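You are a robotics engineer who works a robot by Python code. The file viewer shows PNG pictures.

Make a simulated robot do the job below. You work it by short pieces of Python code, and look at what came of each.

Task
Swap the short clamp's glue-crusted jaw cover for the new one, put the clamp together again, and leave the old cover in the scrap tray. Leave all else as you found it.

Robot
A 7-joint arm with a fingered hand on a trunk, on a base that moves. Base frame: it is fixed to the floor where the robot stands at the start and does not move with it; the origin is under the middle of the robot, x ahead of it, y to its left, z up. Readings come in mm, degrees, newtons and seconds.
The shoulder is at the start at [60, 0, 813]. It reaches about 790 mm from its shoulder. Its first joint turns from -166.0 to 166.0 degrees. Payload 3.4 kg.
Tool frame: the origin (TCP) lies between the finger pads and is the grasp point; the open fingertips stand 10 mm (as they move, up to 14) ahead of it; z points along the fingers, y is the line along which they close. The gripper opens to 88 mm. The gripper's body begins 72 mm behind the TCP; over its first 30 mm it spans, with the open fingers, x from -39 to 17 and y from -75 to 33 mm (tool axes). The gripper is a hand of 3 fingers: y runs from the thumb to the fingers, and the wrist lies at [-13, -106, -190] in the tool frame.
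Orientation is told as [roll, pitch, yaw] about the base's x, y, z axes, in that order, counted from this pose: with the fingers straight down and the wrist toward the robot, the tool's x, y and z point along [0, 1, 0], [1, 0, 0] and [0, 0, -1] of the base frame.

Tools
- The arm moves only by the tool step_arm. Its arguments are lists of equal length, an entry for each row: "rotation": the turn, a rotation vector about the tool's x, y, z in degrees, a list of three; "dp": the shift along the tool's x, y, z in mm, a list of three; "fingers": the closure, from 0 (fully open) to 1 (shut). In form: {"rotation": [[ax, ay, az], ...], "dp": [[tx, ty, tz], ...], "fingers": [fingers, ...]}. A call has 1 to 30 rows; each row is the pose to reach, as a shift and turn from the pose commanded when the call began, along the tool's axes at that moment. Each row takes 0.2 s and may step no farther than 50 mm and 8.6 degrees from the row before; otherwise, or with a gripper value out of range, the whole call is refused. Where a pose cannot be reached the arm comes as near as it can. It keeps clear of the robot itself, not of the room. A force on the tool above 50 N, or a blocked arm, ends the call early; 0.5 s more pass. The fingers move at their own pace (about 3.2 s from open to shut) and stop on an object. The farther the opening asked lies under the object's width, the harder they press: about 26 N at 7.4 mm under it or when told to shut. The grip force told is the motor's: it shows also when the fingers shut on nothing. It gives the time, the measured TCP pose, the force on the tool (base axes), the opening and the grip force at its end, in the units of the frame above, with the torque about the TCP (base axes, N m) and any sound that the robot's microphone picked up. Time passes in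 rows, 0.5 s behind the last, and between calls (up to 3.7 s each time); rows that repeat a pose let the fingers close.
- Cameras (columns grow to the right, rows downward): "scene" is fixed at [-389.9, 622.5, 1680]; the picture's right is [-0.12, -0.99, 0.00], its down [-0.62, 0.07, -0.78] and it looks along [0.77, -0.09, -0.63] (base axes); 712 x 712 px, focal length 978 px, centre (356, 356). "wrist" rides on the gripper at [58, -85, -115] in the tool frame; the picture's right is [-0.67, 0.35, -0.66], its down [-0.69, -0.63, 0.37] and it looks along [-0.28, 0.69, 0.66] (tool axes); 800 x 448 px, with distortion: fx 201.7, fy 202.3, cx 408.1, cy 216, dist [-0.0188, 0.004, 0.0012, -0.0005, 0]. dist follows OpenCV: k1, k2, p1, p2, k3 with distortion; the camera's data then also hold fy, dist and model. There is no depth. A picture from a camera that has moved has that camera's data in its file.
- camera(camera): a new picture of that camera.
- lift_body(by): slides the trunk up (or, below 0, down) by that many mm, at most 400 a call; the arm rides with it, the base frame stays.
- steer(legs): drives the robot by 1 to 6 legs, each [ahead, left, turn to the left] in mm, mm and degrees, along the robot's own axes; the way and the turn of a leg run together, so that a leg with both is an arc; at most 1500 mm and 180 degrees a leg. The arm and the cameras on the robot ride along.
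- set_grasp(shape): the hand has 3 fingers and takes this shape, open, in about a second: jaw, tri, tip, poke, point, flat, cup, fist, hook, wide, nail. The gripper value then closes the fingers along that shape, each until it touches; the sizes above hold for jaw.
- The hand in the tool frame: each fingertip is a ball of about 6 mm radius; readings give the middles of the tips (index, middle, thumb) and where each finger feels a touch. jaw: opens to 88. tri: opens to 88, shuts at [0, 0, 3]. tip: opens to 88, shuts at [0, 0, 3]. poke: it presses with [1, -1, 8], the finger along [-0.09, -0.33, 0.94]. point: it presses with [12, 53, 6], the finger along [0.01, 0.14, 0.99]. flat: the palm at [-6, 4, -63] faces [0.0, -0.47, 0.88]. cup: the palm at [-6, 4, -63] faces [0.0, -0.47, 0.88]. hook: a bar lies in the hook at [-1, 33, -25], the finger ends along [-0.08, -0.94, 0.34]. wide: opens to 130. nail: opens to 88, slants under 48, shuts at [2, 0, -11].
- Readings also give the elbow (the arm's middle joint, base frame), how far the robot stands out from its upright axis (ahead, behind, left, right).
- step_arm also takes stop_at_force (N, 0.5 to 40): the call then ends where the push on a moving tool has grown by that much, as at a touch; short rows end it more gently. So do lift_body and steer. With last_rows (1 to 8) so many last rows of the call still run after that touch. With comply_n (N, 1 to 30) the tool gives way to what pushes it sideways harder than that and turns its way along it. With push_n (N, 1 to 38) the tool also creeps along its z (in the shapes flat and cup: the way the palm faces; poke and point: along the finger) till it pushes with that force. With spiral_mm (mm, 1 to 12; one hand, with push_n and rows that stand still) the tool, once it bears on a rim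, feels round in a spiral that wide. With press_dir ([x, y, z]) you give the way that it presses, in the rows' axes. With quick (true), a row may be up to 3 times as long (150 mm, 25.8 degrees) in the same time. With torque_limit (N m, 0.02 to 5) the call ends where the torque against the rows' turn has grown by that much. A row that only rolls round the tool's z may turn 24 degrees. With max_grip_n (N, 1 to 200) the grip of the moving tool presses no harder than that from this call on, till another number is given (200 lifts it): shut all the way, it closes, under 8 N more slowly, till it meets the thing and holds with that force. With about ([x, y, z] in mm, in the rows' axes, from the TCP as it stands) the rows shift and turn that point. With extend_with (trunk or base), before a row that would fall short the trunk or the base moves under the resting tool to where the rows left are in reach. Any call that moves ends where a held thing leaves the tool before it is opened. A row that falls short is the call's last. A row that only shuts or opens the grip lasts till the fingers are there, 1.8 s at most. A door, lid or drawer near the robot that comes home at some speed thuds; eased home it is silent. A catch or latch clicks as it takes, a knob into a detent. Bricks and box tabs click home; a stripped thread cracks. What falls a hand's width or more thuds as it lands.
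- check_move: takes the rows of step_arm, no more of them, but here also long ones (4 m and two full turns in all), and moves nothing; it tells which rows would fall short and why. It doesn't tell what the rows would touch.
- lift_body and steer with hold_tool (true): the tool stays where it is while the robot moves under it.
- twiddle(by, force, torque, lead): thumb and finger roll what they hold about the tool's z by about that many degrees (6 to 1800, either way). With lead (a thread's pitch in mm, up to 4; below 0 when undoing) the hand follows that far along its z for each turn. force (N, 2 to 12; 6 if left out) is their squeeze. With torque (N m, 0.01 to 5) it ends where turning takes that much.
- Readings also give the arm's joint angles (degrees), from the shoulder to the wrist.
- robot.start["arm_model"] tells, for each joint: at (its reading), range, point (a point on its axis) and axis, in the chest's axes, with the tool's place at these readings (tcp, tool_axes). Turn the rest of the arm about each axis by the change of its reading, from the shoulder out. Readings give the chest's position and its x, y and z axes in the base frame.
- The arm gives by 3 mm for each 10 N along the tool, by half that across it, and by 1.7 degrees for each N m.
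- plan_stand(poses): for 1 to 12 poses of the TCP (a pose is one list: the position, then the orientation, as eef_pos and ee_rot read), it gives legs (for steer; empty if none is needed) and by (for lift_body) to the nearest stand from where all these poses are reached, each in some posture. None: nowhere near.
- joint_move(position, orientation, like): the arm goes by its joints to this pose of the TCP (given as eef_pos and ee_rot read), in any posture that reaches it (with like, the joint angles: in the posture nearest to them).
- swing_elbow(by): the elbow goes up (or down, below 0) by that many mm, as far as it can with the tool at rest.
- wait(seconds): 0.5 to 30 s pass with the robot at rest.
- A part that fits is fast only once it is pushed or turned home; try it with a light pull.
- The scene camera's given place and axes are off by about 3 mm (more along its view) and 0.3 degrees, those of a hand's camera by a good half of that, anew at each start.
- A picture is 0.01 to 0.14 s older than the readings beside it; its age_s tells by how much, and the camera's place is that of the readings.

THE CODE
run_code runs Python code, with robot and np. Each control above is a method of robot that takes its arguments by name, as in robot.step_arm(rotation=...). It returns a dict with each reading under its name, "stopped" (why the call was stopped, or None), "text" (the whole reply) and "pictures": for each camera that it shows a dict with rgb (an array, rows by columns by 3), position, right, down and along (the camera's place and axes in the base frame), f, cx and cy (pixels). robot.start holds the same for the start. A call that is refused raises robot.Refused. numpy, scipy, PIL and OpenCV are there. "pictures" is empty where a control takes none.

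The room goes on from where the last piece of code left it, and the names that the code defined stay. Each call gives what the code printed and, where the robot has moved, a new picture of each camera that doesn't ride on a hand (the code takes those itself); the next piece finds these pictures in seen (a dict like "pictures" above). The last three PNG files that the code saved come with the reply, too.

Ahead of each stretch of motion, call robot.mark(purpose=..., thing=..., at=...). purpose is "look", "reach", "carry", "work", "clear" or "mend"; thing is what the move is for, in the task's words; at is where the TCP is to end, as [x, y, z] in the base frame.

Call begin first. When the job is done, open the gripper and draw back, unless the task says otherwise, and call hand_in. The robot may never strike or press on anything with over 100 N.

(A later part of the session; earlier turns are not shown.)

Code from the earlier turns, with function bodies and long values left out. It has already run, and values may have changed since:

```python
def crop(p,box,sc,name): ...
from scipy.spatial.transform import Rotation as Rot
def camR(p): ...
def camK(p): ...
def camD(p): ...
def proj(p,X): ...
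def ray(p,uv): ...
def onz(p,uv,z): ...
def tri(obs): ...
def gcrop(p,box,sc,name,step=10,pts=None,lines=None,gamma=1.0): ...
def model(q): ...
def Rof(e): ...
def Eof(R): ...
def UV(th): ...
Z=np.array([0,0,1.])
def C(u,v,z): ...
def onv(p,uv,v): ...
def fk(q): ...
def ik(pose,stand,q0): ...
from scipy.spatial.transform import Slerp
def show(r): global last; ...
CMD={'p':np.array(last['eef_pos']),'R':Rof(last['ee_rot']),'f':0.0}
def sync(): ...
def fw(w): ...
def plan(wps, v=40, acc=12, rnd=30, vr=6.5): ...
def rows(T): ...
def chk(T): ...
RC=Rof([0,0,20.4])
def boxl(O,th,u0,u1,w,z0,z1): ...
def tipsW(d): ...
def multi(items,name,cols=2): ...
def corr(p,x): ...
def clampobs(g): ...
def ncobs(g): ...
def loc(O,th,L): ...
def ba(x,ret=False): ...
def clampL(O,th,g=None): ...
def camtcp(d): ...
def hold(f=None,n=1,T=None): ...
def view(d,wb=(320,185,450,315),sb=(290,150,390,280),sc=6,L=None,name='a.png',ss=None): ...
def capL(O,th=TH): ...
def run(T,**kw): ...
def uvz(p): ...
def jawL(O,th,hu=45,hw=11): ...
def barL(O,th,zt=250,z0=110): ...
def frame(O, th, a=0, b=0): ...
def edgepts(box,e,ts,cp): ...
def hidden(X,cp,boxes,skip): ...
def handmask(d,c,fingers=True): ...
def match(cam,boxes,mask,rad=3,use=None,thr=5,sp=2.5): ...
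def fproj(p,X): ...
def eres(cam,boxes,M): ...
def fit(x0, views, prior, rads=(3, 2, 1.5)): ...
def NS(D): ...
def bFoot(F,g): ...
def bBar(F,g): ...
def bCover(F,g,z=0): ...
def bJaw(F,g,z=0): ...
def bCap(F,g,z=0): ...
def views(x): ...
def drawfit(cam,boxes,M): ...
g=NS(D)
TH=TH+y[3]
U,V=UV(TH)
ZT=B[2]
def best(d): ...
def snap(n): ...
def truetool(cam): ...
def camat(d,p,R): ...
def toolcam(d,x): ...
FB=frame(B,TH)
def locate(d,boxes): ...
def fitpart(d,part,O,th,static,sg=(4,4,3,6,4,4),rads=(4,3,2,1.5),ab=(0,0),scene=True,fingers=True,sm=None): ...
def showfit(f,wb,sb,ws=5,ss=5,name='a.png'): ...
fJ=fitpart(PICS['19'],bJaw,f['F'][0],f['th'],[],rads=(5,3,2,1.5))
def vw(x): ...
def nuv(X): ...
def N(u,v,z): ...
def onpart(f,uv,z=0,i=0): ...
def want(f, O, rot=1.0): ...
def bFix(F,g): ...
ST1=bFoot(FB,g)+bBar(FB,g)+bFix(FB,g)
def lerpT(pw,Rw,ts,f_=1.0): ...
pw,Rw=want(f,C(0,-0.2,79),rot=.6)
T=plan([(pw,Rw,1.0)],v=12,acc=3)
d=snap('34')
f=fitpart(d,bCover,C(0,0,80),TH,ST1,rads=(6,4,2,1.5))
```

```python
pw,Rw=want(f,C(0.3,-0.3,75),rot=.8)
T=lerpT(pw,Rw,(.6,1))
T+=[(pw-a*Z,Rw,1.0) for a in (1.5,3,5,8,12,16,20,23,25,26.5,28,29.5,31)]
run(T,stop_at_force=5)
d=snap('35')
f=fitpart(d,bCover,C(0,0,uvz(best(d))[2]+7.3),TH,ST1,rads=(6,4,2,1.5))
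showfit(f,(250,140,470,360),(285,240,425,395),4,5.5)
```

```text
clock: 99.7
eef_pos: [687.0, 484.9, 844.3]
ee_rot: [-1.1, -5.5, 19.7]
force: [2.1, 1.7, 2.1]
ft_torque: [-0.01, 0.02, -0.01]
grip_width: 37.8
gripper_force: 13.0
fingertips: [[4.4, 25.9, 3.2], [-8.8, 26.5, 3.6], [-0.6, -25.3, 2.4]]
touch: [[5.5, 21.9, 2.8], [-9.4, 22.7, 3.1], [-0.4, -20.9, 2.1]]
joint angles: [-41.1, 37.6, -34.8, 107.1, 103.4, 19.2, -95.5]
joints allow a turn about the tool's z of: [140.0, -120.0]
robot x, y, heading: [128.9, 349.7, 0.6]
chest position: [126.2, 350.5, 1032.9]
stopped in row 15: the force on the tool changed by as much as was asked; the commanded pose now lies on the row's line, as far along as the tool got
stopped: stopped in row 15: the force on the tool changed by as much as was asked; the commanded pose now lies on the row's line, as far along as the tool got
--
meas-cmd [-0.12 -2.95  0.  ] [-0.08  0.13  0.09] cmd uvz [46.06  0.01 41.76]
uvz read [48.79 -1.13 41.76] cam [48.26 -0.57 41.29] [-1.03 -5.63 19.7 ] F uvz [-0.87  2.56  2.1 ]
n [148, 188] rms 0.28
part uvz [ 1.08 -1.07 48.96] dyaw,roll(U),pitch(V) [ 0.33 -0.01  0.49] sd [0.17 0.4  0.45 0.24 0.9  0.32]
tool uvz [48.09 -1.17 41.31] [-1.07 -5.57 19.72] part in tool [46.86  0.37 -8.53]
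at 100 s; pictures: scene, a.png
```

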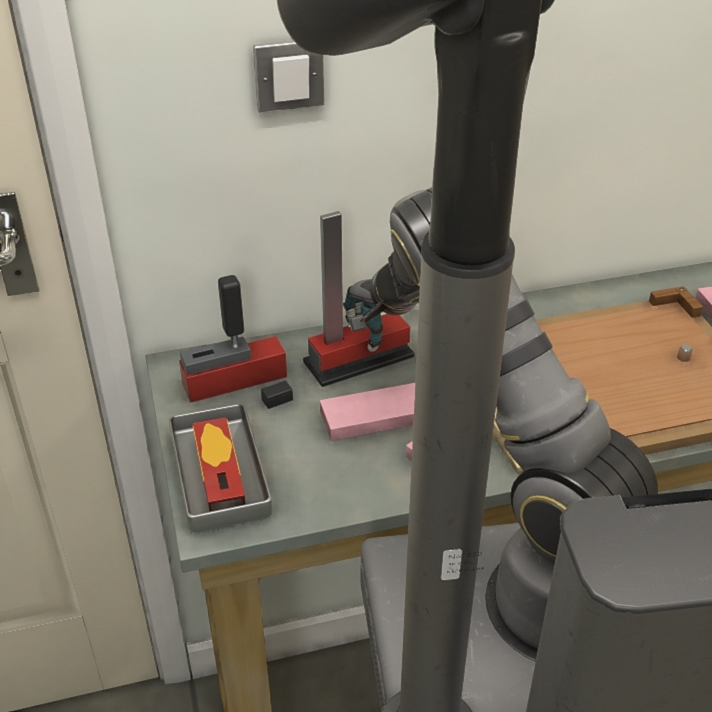

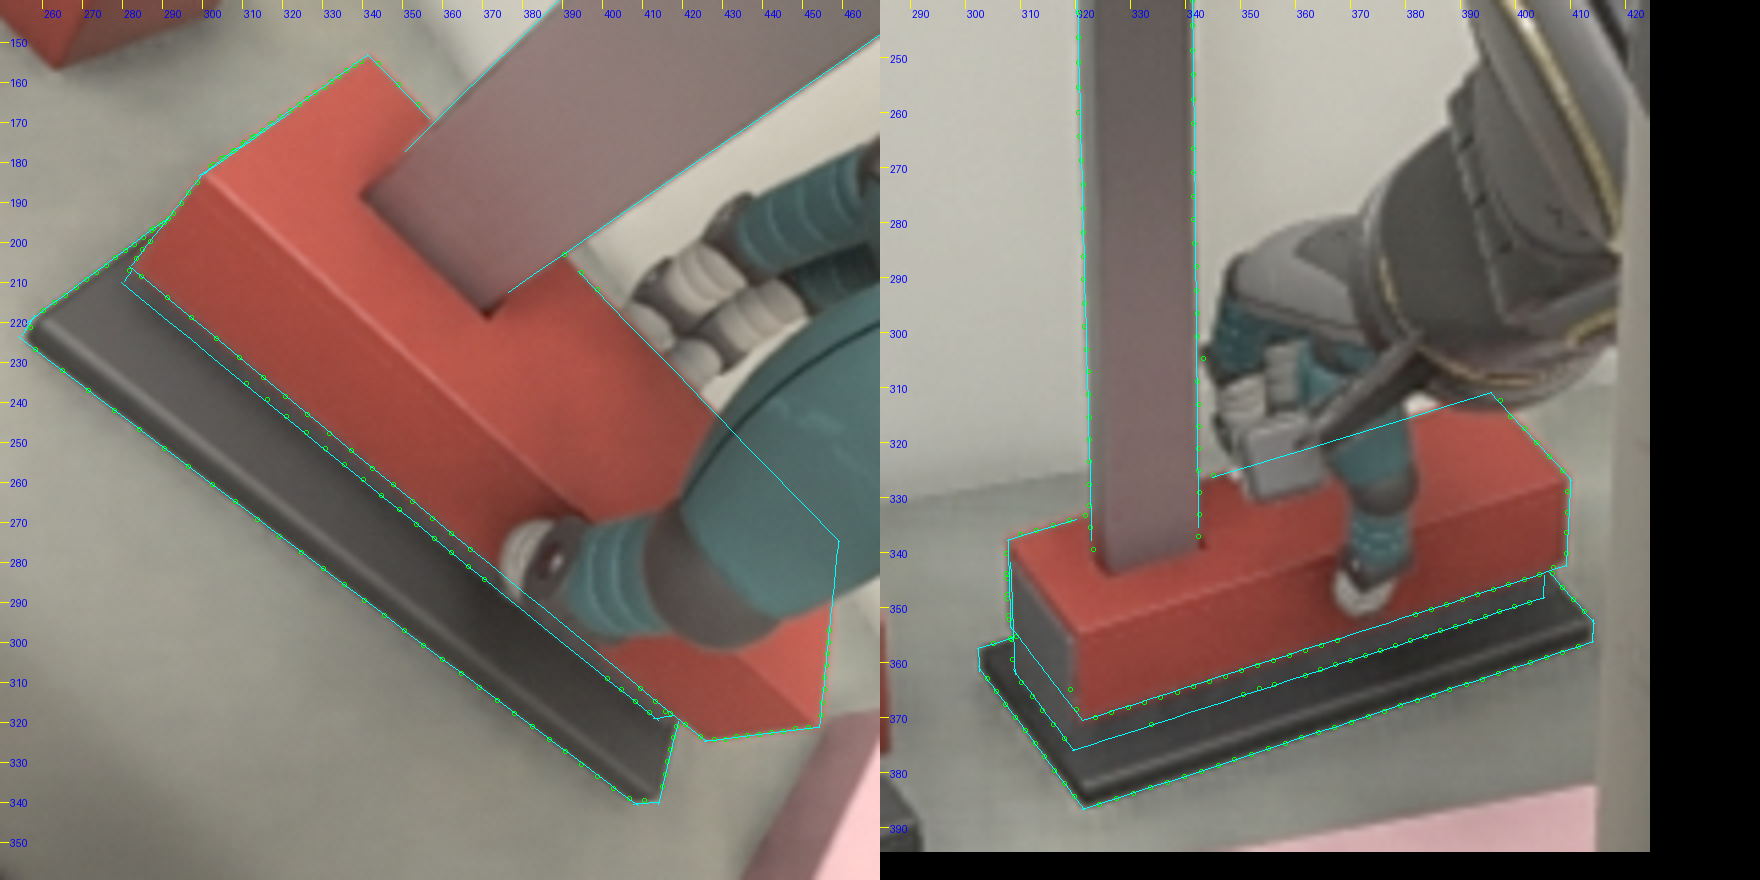

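```python
robot.mark(purpose='work',thing="new jaw cover",at=(CMD['p']-1*Z).tolist())
p0=CMD['p'].copy();Rk=CMD['R']
T=[(p0-a*Z+.3*V,Rk,1.0) for a in (1.5,2.7,2.7)]
run(T)
d=snap('36')
f=fitpart(d,bCover,f['F'][0],TH,ST1)
robot.mark(purpose='clear',thing="new jaw cover",at=C(50,0,75).tolist())
T=[(p0+.3*V,Rk,1.0),(p0+.3*V,Rk,fw(56))]
p_,f_=CMD['p'].copy(),CMD['f'];CMD['p'],CMD['f']=T[-1][0],fw(56)
T+=plan([(C(49,0,76),Rk,fw(56))],v=20,acc=10);CMD['p'],CMD['f']=p_,f_
run(T)
d=snap('37')
fC=fitpart(d,bCover,f['F'][0],TH,ST1)
OJ,RJf=fJ['F'];UJ,VJ=UV(fJ['th']);RJ=Rof([0,0,fJ['th']+90+.15])
HG=OJ+(g.hu-1.5)*UJ-0.8*VJ;HG[2]=ZT+143
robot.mark(purpose='reach',thing="short clamp's sliding jaw",at=HG.tolist())
off=-1.2*U+1.2*V
T=plan([(C(52,-82,130),RC,fw(52)),(C(-75,-82,200),RC,fw(48)),(HG+off+62*Z,RJ,fw(46)),(HG+off+38*Z,RJ,fw(46))],v=36,acc=9,rnd=[25,40,12])
assert 'every row is in reach' in robot.check_move(**rows(T))['text']
run(T)
d=snap('38')
f=fitpart(d,bJaw,OJ,fJ['th'],[])
showfit(f,(250,170,450,370),(165,190,335,400),4.5,4)
```

```text
clock: 100.4
eef_pos: [686.9, 484.9, 844.1]
ee_rot: [-1.1, -5.5, 19.7]
force: [1.8, 1.8, 4.3]
ft_torque: [-0.01, -0.01, -0.04]
grip_width: 37.8
gripper_force: 13.1
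fingertips: [[4.4, 25.9, 3.2], [-8.8, 26.5, 3.6], [-0.6, -25.3, 2.4]]
touch: [[5.3, 22.1, 3.4], [-9.1, 22.9, 2.3], [-0.8, -20.9, 2.2]]
joint angles: [-41.1, 37.6, -34.8, 107.1, 103.5, 19.2, -95.7]
joints allow a turn about the tool's z of: [140.0, -120.0]
robot x, y, heading: [128.9, 349.7, 0.6]
chest position: [126.1, 350.5, 1032.9]
stopped: None
--
meas-cmd [-0.5  -3.06  2.5 ] [-0.08  0.13  0.09] cmd uvz [46.06  0.31 39.06]
uvz read [48.75 -1.22 41.56] cam [48.3  -0.66 41.11] [-1.04 -5.64 19.72] F uvz [-1.06  2.31  4.3 ]
n [163, 188] rms 0.29
part uvz [ 1.22 -1.08 48.89] dyaw,roll(U),pitch(V) [0.34 0.02 0.51] sd [0.15 0.4  0.46 0.24 0.91 0.33]
tool uvz [48.22 -1.21 41.09] [-1.06 -5.57 19.73] part in tool [46.85  0.43 -8.67]
clock: 102.9
eef_pos: [685.0, 481.9, 877.5]
ee_rot: [-1.0, -5.6, 19.7]
force: [0.3, -1.1, 0.2]
ft_torque: [-0.01, -0.02, 0.01]
grip_width: 55.8
gripper_force: 0.0
fingertips: [[4.2, 33.8, 2.7], [-10.9, 33.9, 4.2], [-0.6, -33.8, 3.4]]
joint angles: [-42.4, 32.4, -36.9, 107.2, 87.5, 19.0, -81.5]
joints allow a turn about the tool's z of: [10.0, -120.0]
robot x, y, heading: [128.9, 349.7, 0.6]
chest position: [126.2, 350.4, 1032.9]
stopped: None
--
meas-cmd [-3.13 -3.19 -1.04] [0.02 0.03 0.09] cmd uvz [49.  0. 76.]
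uvz read [50.91 -4.05 74.96] cam [51.36 -2.   75.56] [-1.14 -5.55 19.74] F uvz [ 1.14 -0.1   0.2 ]
n [196, 204] rms 0.35
part uvz [ 1.03 -1.63 49.19] dyaw,roll(U),pitch(V) [0.5  1.05 0.57] sd [0.15 0.47 0.46 0.24 0.98 0.35]
tool uvz [50.41 -2.54 75.24] [-1.17 -5.54 19.72] part in tool [49.9  -2.1  24.96]
clock: 106.4
eef_pos: [661.4, 666.1, 983.0]
ee_rot: [0.1, -0.1, 16.1]
force: [-0.3, -0.4, -0.8]
ft_torque: [0.01, 0.01, -0.02]
grip_width: 46.7
gripper_force: 0.0
fingertips: [[4.9, 28.7, 3.2], [-8.4, 28.5, 3.4], [-0.2, -29.6, 2.4]]
joint angles: [-73.2, 43.1, -58.6, 79.0, 37.9, 40.7, -1.8]
joints allow a turn about the tool's z of: [60.0, -80.0]
robot x, y, heading: [128.9, 349.7, 0.6]
chest position: [126.3, 350.8, 1033.9]
stopped: None
--
meas-cmd [ 0.77 -2.22 -0.54] [ 0.1  -0.1   0.05] cmd uvz [-132.4    37.75  181.  ]
uvz read [-130.05   37.7   180.46] cam [-130.93   37.78  181.91] [ 0.08 -0.1  15.95] F uvz [ 0.27 -0.42 -0.8 ]
n [161, 151] rms 0.41
part uvz [-174.25   40.54   -2.09] dyaw,roll(U),pitch(V) [-4.24  0.49 -0.12] sd [0.26 0.6  0.51 0.16 0.17 0.11]
tool uvz [-130.72   37.29  180.43] [ 0.1  -0.11 16.03] part in tool [ 43.31  -0.34 182.59]
at 106 s; pictures: scene, a.png
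```

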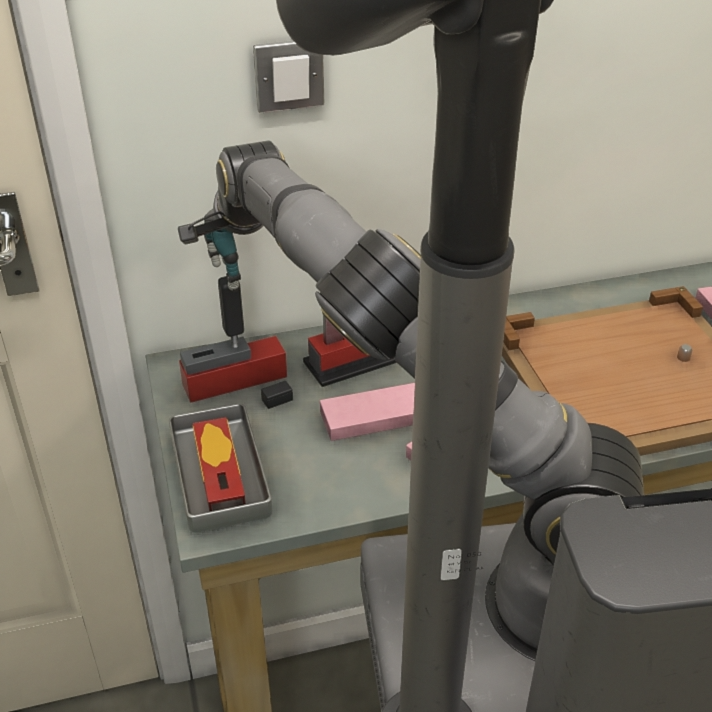

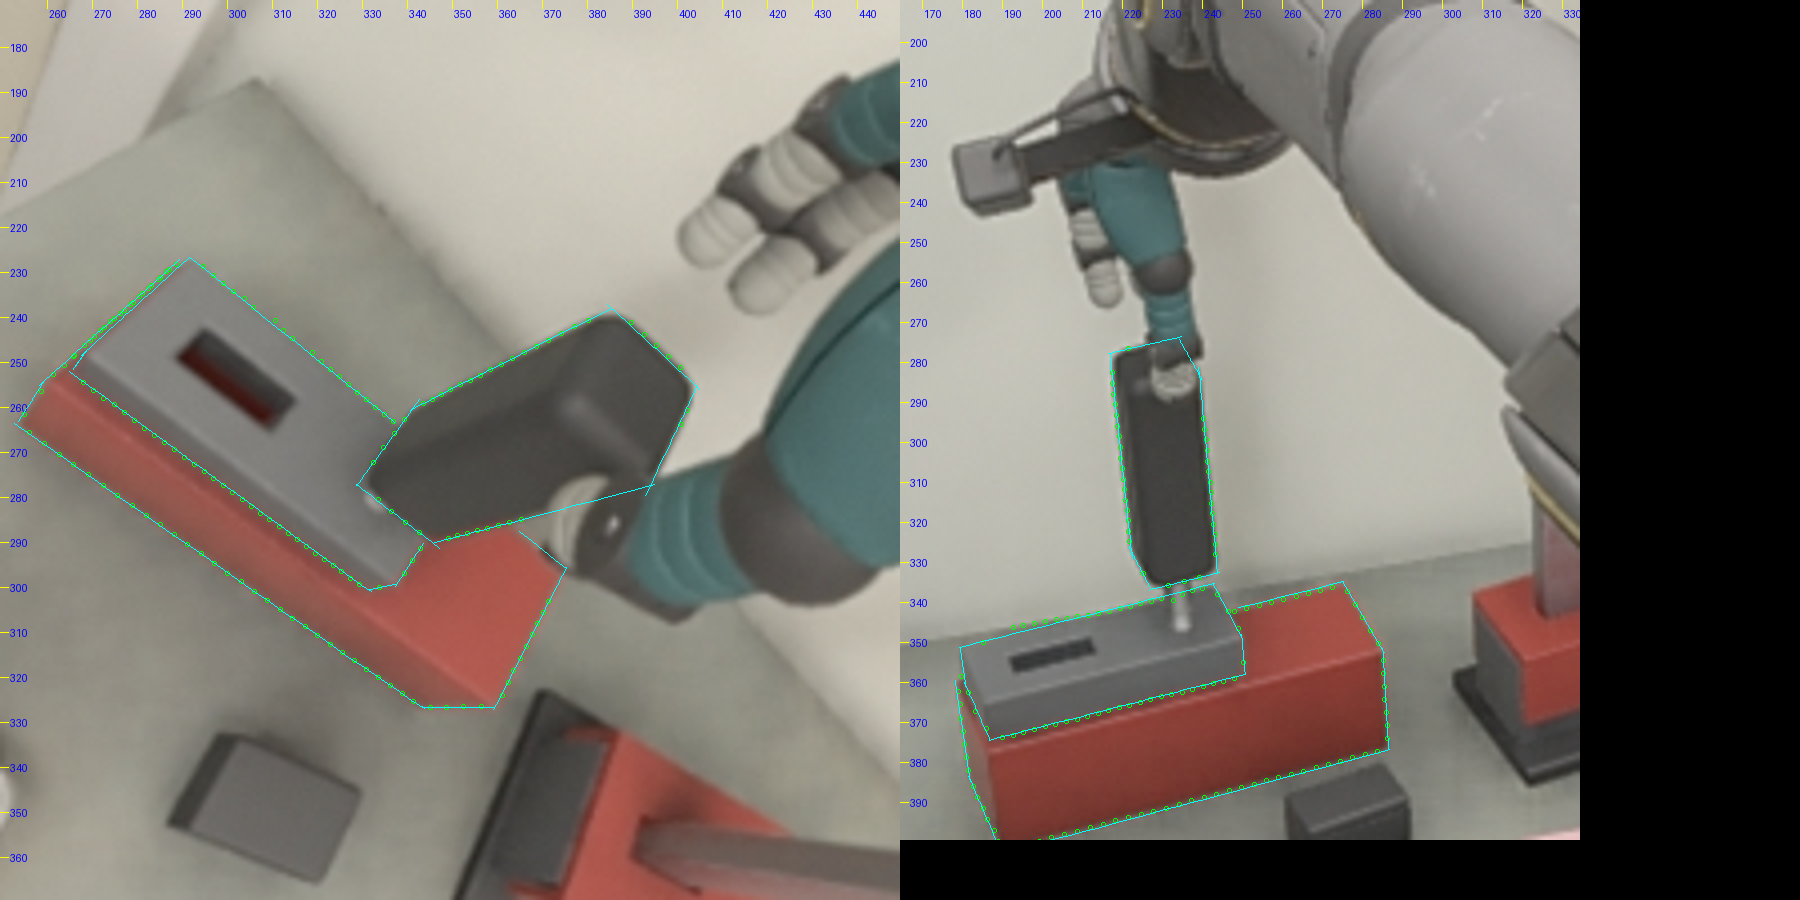

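```python
T=plan([(CMD['p']-37.5*Z-1.0*V,RJ,fw(34))],v=16,acc=7)
T+=hold(1.0,3,T)
run(T,max_grip_n=14)
d=snap('39')
f=fitpart(d,bJaw,OJ,fJ['th'],[])
O_,R_=f['F'];tp=[R_.T@(f['p']+f['R']@t-O_) for t in d['tips']];print(tp)
if 35.5<tp[0][0] and tp[1][0]<54.5:
    robot.mark(purpose='carry',thing="short clamp's sliding jaw",at=C(44,0,193).tolist())
    run(plan([(CMD['p']+70*Z,RJ,1.0)],v=20,acc=5))
    d=snap('40')
    f=fitpart(d,bJaw,OJ+69*Z,fJ['th'],[],rads=(6,4,2,1.5))
showfit(f,(250,170,450,370),(165,150,335,400),4.5,3.6)
```

```text
clock: 109.4
eef_pos: [660.7, 666.4, 945.7]
ee_rot: [0.1, -0.2, 16.1]
force: [0.7, 0.3, 0.9]
mean force: [0.79, 0.14, 0.4]
ft_torque: [-0.01, -0.02, 0.04]
grip_width: 21.5
gripper_force: 14.7
fingertips: [[5.0, 15.7, 2.8], [-9.8, 15.8, 2.5], [-0.1, -16.7, 2.3]]
touch: [[4.9, 12.3, 3.3], [-10.0, 13.6, 3.3], [0.1, -13.7, 1.7]]
joint angles: [-73.4, 45.7, -57.2, 82.7, 42.2, 35.6, -4.7]
joints allow a turn about the tool's z of: [70.0, -90.0]
robot x, y, heading: [128.9, 349.7, 0.6]
chest position: [126.4, 350.8, 1034.0]
stopped: None
--
meas-cmd [ 1.01 -1.58 -0.34] [ 0.1  -0.2   0.05] cmd uvz [-132.4    36.75  143.5 ]
uvz read [-130.57   37.15  143.16] cam [-131.21   36.13  143.94] [ 0.09 -0.18 15.91] F uvz [0.14 0.79 0.4 ]
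n [169, 142] rms 0.39
part uvz [-174.04   41.06   -2.33] dyaw,roll(U),pitch(V) [-4.36  1.07 -0.22] sd [0.26 0.57 0.48 0.15 0.18 0.12]
tool uvz [-131.22   36.84  143.39] [ 0.12 -0.22 16.  ] part in tool [ 42.72   0.46 145.81]
[array([ 38.55,  17.42, 142.54]), array([ 53.35,  17.54, 142.75]), array([ 43.7 , -14.96, 143.49])]
clock: 111.5
eef_pos: [660.2, 667.8, 1013.9]
ee_rot: [0.1, -0.1, 16.1]
force: [0.1, 0.3, -5.8]
ft_torque: [0.0, 0.0, -0.02]
grip_width: 20.7
gripper_force: 14.0
fingertips: [[5.0, 15.7, 2.8], [-9.8, 15.8, 2.5], [-0.1, -16.7, 2.3]]
touch: [[4.5, 12.0, 2.9], [-10.6, 12.7, 3.4], [-0.1, -13.2, 1.7]]
joint angles: [-73.7, 42.0, -61.4, 75.5, 36.9, 45.7, -0.8]
joints allow a turn about the tool's z of: [60.0, -80.0]
robot x, y, heading: [128.9, 349.7, 0.6]
chest position: [126.8, 351.1, 1033.9]
stopped: None
--
meas-cmd [ 0.51 -0.18 -2.14] [ 0.1  -0.1   0.05] cmd uvz [-132.4    36.75  213.5 ]
uvz read [-132.06   37.16  211.36] cam [-131.16   36.52  212.45] [ 0.05 -0.1  15.97] F uvz [-0.25  0.2  -5.8 ]
n [169, 147] rms 0.39
part uvz [-170.08   38.48   64.3 ] dyaw,roll(U),pitch(V) [-3.98  0.32 -1.83] sd [0.26 0.59 0.45 0.15 0.18 0.12]
tool uvz [-131.3    37.    211.88] [ 0.12 -0.12 16.03] part in tool [ 38.46  -1.73 147.66]
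at 111 s; pictures: scene, a.png
```

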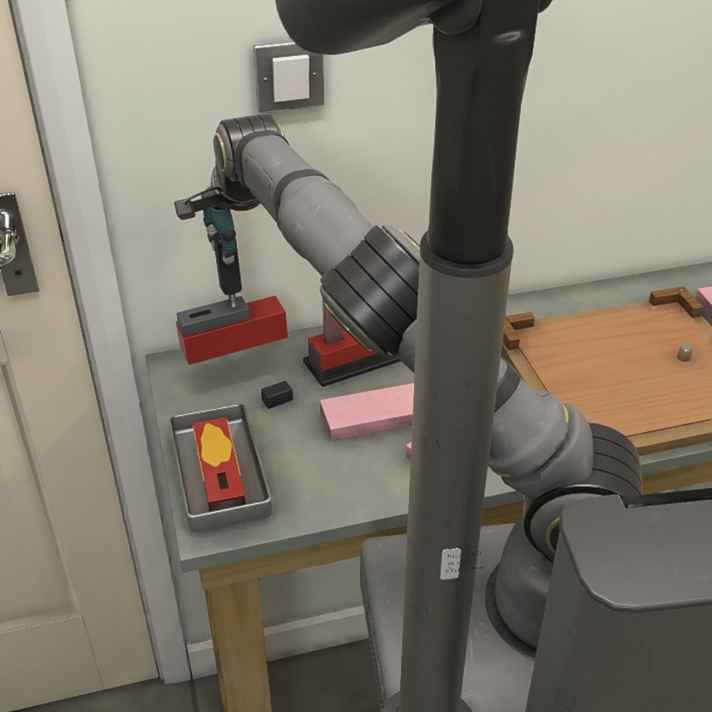

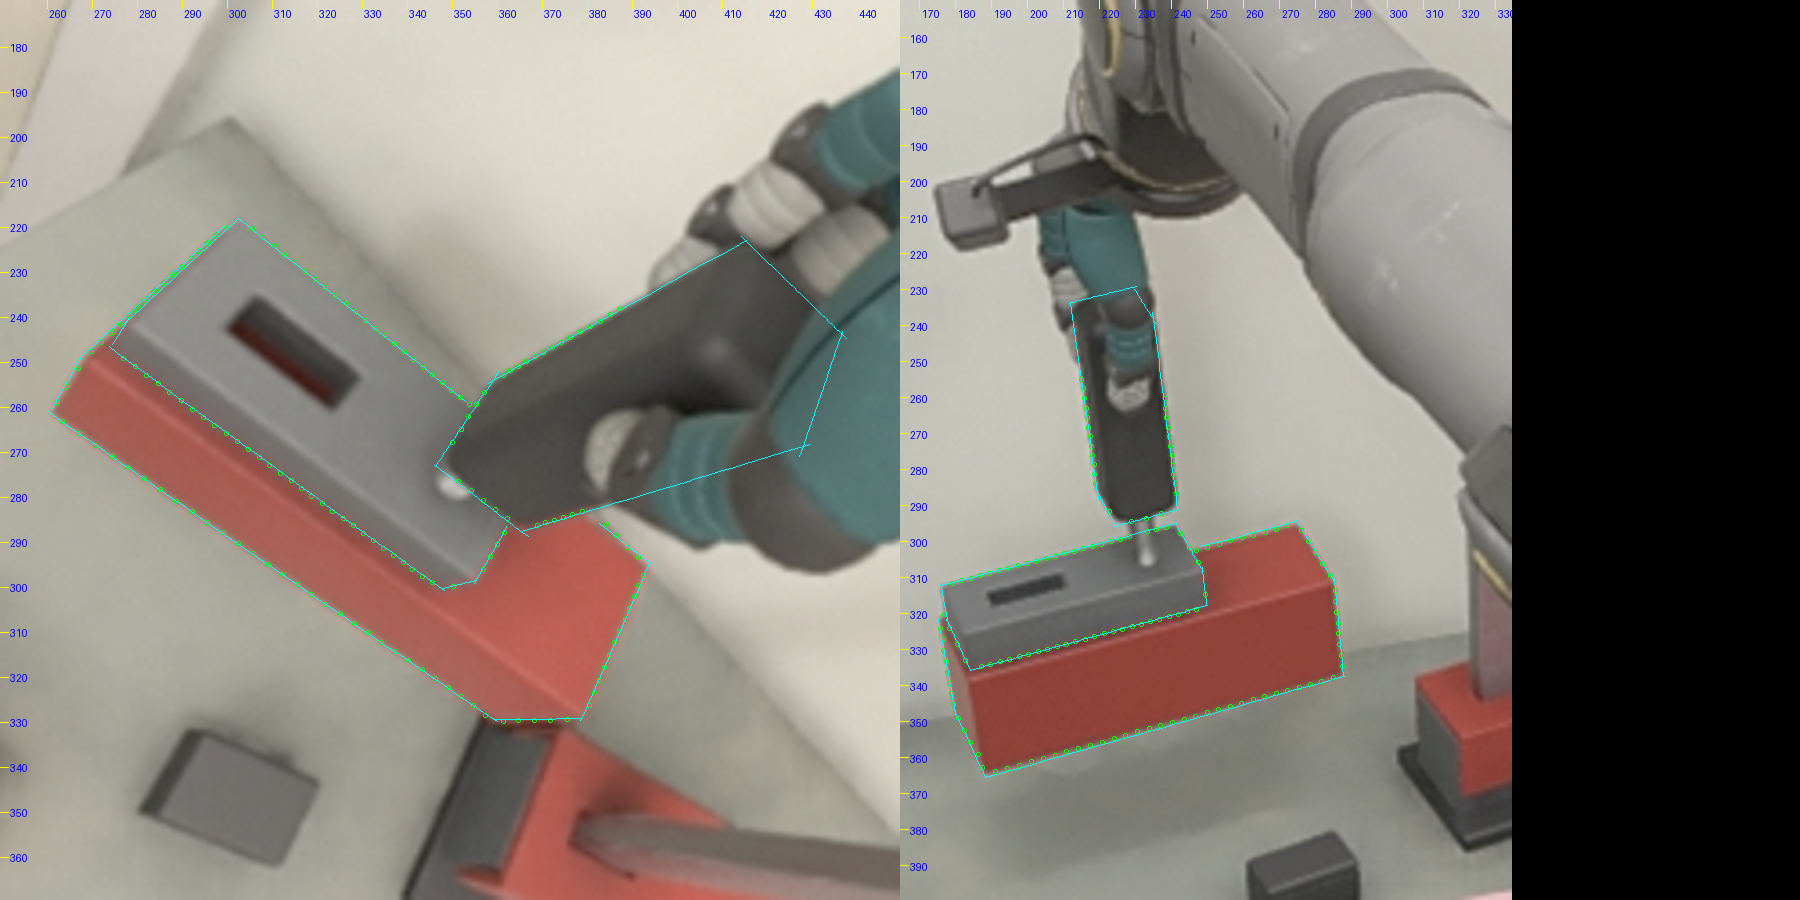

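```python
pw,Rw=want(f,C(-1,0,259));print(uvz(pw),Eof(Rw));zz=uvz(pw)[2]
T=plan([(C(-122,2,zz+8),Rw,1.0),(pw+8*Z-6*U,Rw,1.0),(pw,Rw,1.0)],v=28,acc=5,rnd=[28,5])
chk(T)
assert 'every row is in reach' in robot.check_move(**rows(T))['text']
run(T)
d=snap('41')
ST2=bFoot(FB,g)+bBar(FB,g)+bCover(frame(C(1,-1,48.6),TH+.35),g)
f=fitpart(d,bJaw,C(0,0,259),TH,ST2,rads=(6,4,2,1.5))
showfit(f,(230,170,450,370),(285,60,425,275),4.5,4.2)
```

```text
[ 41.39   1.79 406.88] [ 1.83  0.33 20.04]
20 every row is in reach
fingertips at the last pose, as now bent (base frame): [[700.0, 501.0, 1205.0], [705.0, 487.0, 1205.0], [670.0, 485.0, 1206.0]]
clock: 116.6
eef_pos: [687.0, 490.9, 1208.0]
ee_rot: [1.7, 0.3, 19.9]
force: [-0.1, -0.8, -5.7]
ft_torque: [-0.02, -0.03, -0.01]
grip_width: 20.7
gripper_force: 13.8
fingertips: [[5.0, 15.7, 2.8], [-8.5, 15.5, 3.0], [0.9, -18.2, 1.9]]
touch: [[5.4, 11.7, 2.4], [-9.3, 11.4, 3.2], [0.8, -14.0, 1.7]]
joint angles: [-40.0, 32.1, -59.8, 45.1, 44.3, 80.1, -19.0]
joints allow a turn about the tool's z of: [50.0, -30.0]
robot x, y, heading: [128.9, 349.7, 0.6]
chest position: [127.2, 350.2, 1033.6]
stopped: None
--
meas-cmd [-0.18 -1.95 -1.41] [-0.13 -0.03 -0.14] cmd uvz [ 41.39   1.79 406.88]
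uvz read [ 43.16   0.95 405.46] cam [ 41.98   0.11 406.33] [ 1.68  0.27 19.89] F uvz [ 0.72 -0.37 -5.7 ]
n [306, 317] rms 0.36
part uvz [  2.62   0.02 258.18] dyaw,roll(U),pitch(V) [-1.62  0.04 -1.39] sd [0.23 0.33 0.23 0.15 0.17 0.12]
tool uvz [ 43.15   0.61 406.02] [ 1.56  0.35 19.92] part in tool [ 36.5    0.06 148.89]
at 117 s; pictures: scene, a.png
```

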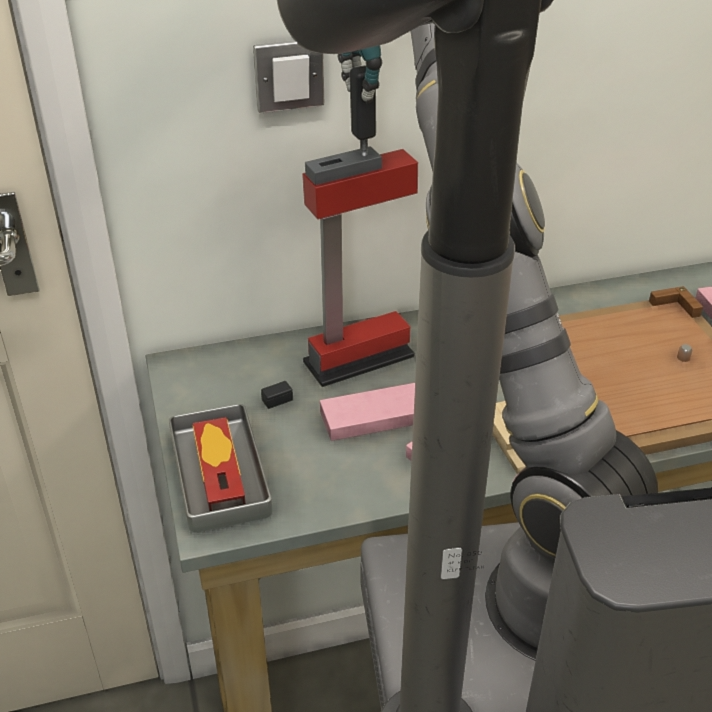

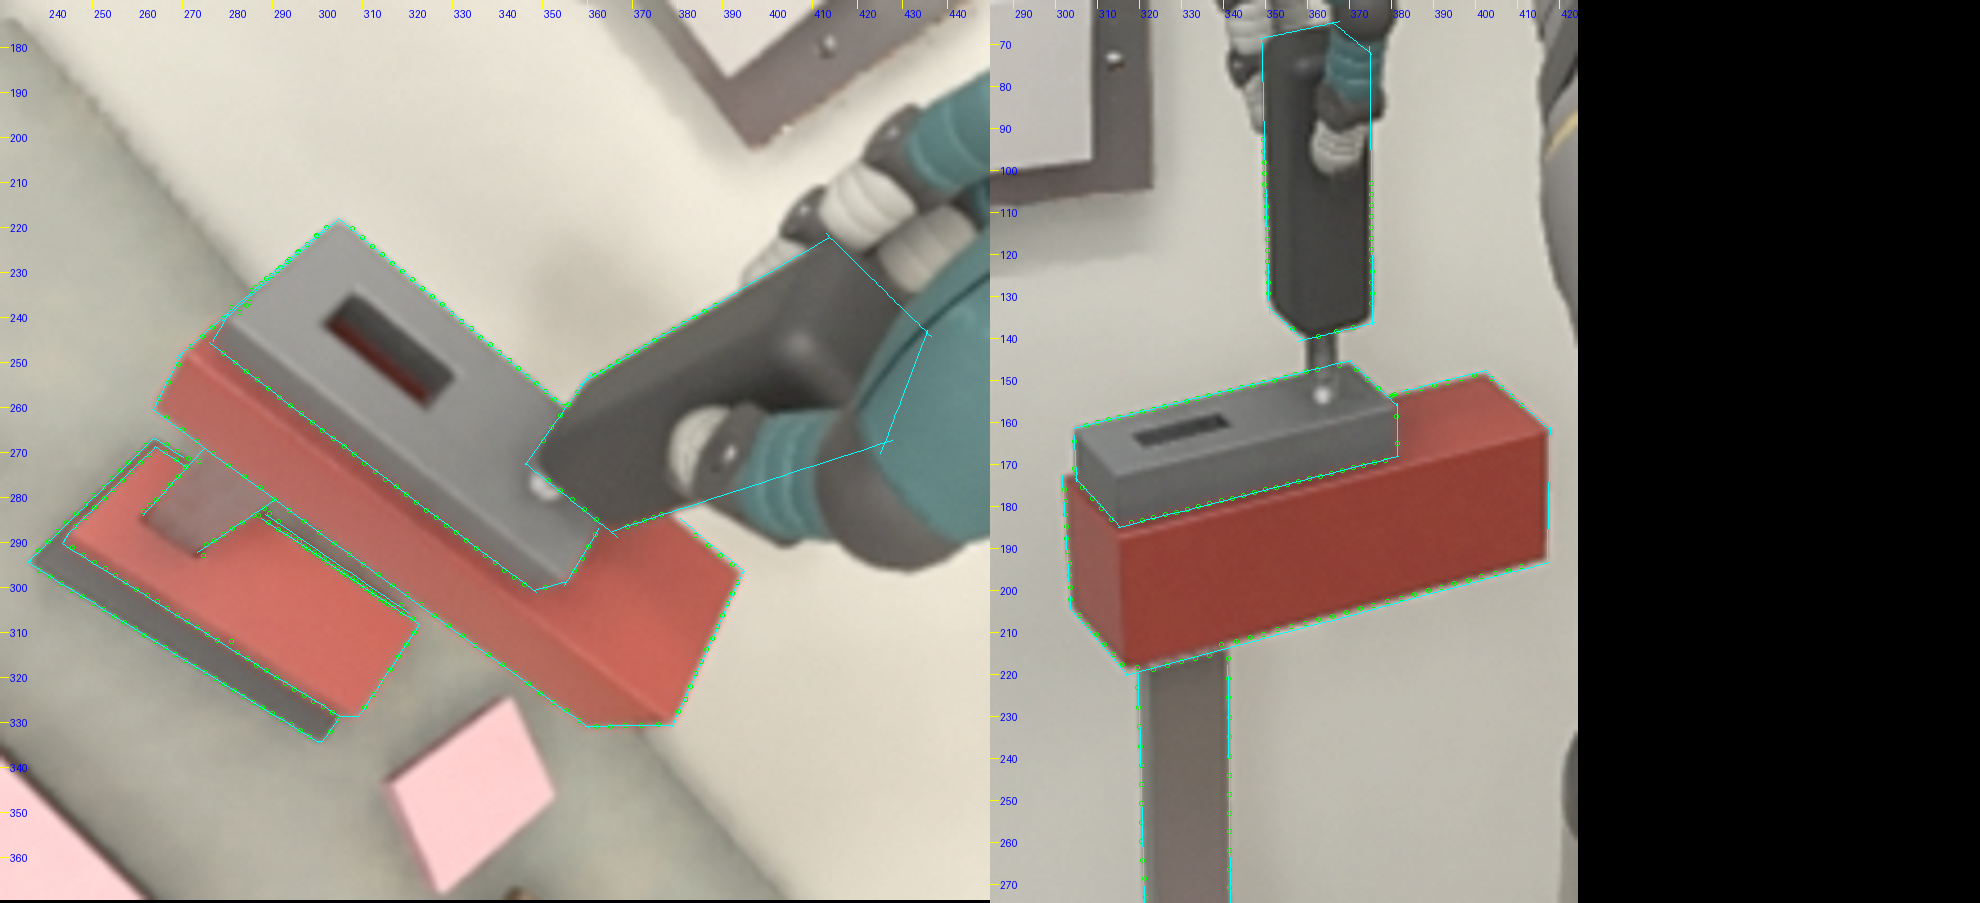

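```python
dR=Rot.from_rotvec(np.radians(1.4)*V).as_matrix()@Rot.from_rotvec(np.radians(1.2)*Z).as_matrix()
pw=CMD['p']-1.0*U+0.9*V-6.5*Z
run(lerpT(pw,dR@CMD['R'],(.25,.6,.85,1,1)))
d=snap('42')
f=fitpart(d,bJaw,C(0,0,252),TH,ST2,rads=(5,3,2,1.5))
showfit(f,(230,170,450,370),(285,60,425,275),4.5,4.2)
```

```text
clock: 117.8
eef_pos: [687.3, 491.9, 1203.0]
ee_rot: [2.9, 0.2, 20.9]
force: [-0.5, 0.1, -6.4]
ft_torque: [-0.01, 0.0, 0.0]
grip_width: 20.6
gripper_force: 13.7
fingertips: [[5.0, 15.7, 2.8], [-8.5, 15.5, 3.0], [0.4, -18.2, 1.7]]
touch: [[5.1, 11.8, 3.2], [-9.2, 12.6, 3.0], [-0.1, -13.6, 2.3]]
joint angles: [-39.7, 31.7, -58.8, 46.8, 45.3, 79.3, -20.3]
joints allow a turn about the tool's z of: [50.0, -30.0]
robot x, y, heading: [128.9, 349.7, 0.6]
chest position: [127.3, 350.3, 1033.6]
stopped: None
--
meas-cmd [-0.37 -2.2   0.09] [-0.33 -0.11 -0.34] cmd uvz [ 40.39   2.69 400.38]
uvz read [ 42.32   1.58 400.46] cam [ 43.04   2.61 401.87] [ 2.98  0.17 20.94] F uvz [-0.27 -0.43 -6.4 ]
n [299, 318] rms 0.37
part uvz [  0.18  -0.03 253.69] dyaw,roll(U),pitch(V) [ 1.34  0.28 -0.53] sd [0.23 0.33 0.24 0.16 0.17 0.12]
tool uvz [ 42.23   1.99 401.07] [ 2.95  0.23 20.94] part in tool [ 34.42  -0.96 149.35]
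at 118 s; pictures: scene, a.png
```

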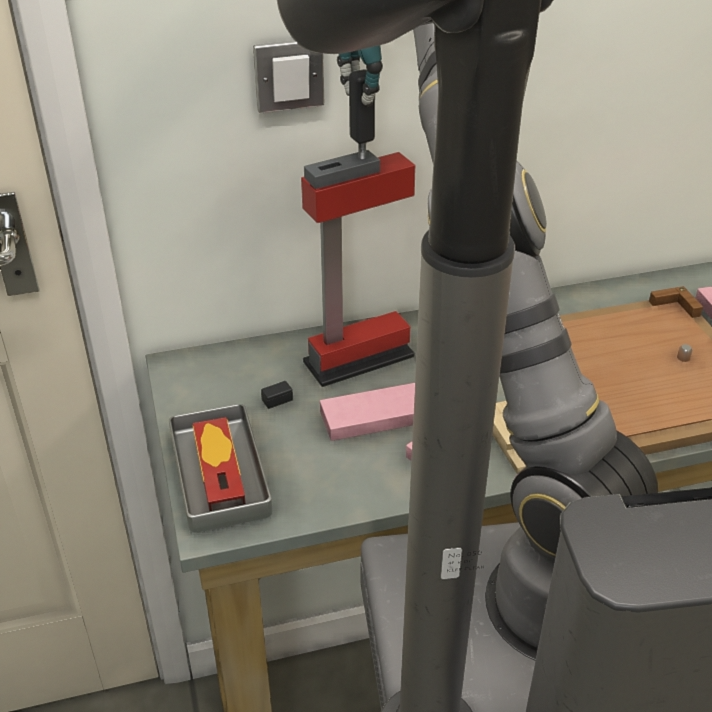

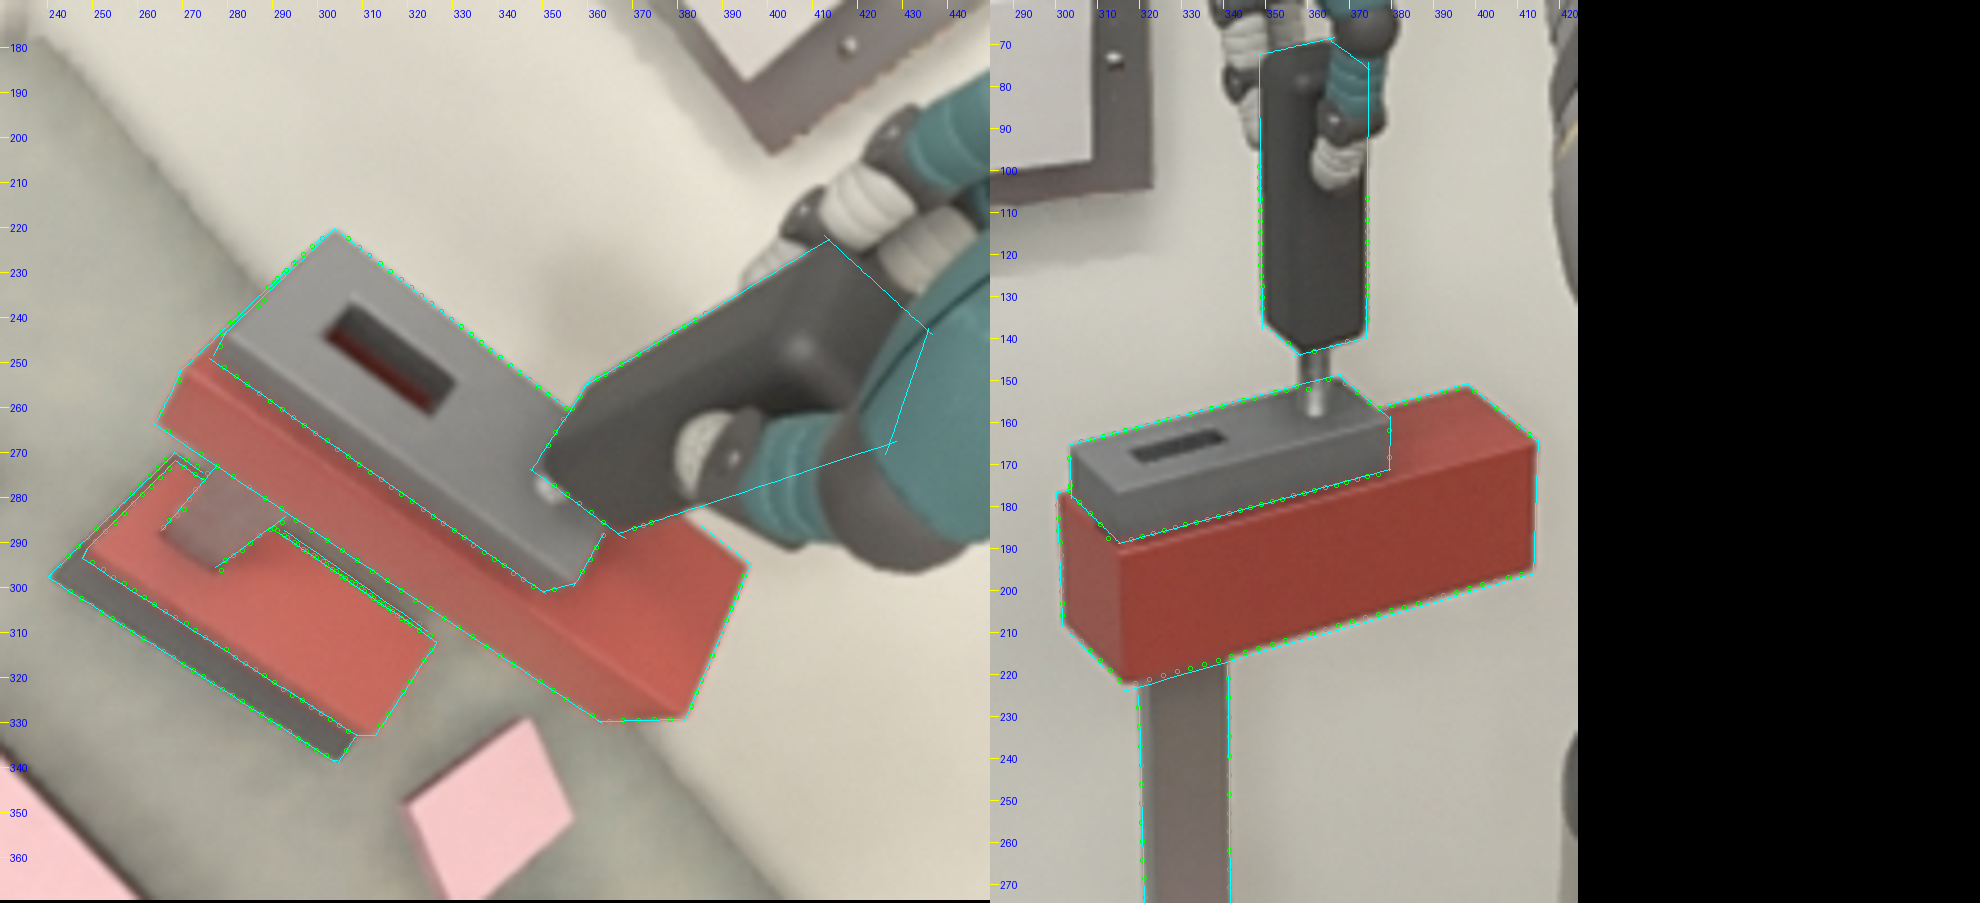

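```python
p0=CMD['p'].copy();Rk=Rot.from_rotvec(np.radians(-.4)*Z).as_matrix()@CMD['R']
T=[(p0-a*Z,Rk,1.0) for a in (1.5,3.5,5.5,7.5,9.5,11.5,13)]
run(T,stop_at_force=3)
d=snap('43')
f=fitpart(d,bJaw,C(0,0,uvz(best(d))[2]-147.4),TH,ST2,rads=(5,3,2,1.5))
showfit(f,(230,170,450,370),(285,60,425,275),4.5,4.2)
```

```text
clock: 119.6
eef_pos: [685.9, 491.3, 1190.5]
ee_rot: [2.9, 0.3, 20.9]
force: [0.1, 0.1, -6.3]
ft_torque: [-0.01, -0.01, 0.01]
grip_width: 20.6
gripper_force: 13.8
fingertips: [[3.4, 15.2, 2.7], [-8.5, 15.5, 3.0], [-0.1, -16.9, 2.5]]
touch: [[3.0, 12.2, 3.3], [-8.6, 12.5, 3.5], [0.2, -14.3, 2.0]]
joint angles: [-43.2, 30.0, -59.4, 52.5, 43.6, 75.9, -21.6]
joints allow a turn about the tool's z of: [60.0, -40.0]
robot x, y, heading: [128.9, 349.7, 0.6]
chest position: [127.2, 350.3, 1033.6]
stopped: None
--
meas-cmd [-1.77 -2.8   0.59] [-0.33 -0.01  0.06] cmd uvz [ 40.39   2.69 387.38]
uvz read [ 42.4    0.06 387.96] cam [ 42.6    0.92 387.36] [ 2.99  0.18 20.89] F uvz [-0.06  0.13 -6.3 ]
n [307, 312] rms 0.36
part uvz [  0.25   0.58 240.57] dyaw,roll(U),pitch(V) [ 0.03  0.47 -0.81] sd [0.22 0.33 0.24 0.16 0.17 0.12]
tool uvz [ 41.68   1.2  388.01] [ 2.95  0.25 20.92] part in tool [ 33.79   0.47 149.38]
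at 120 s; pictures: scene, a.png
```

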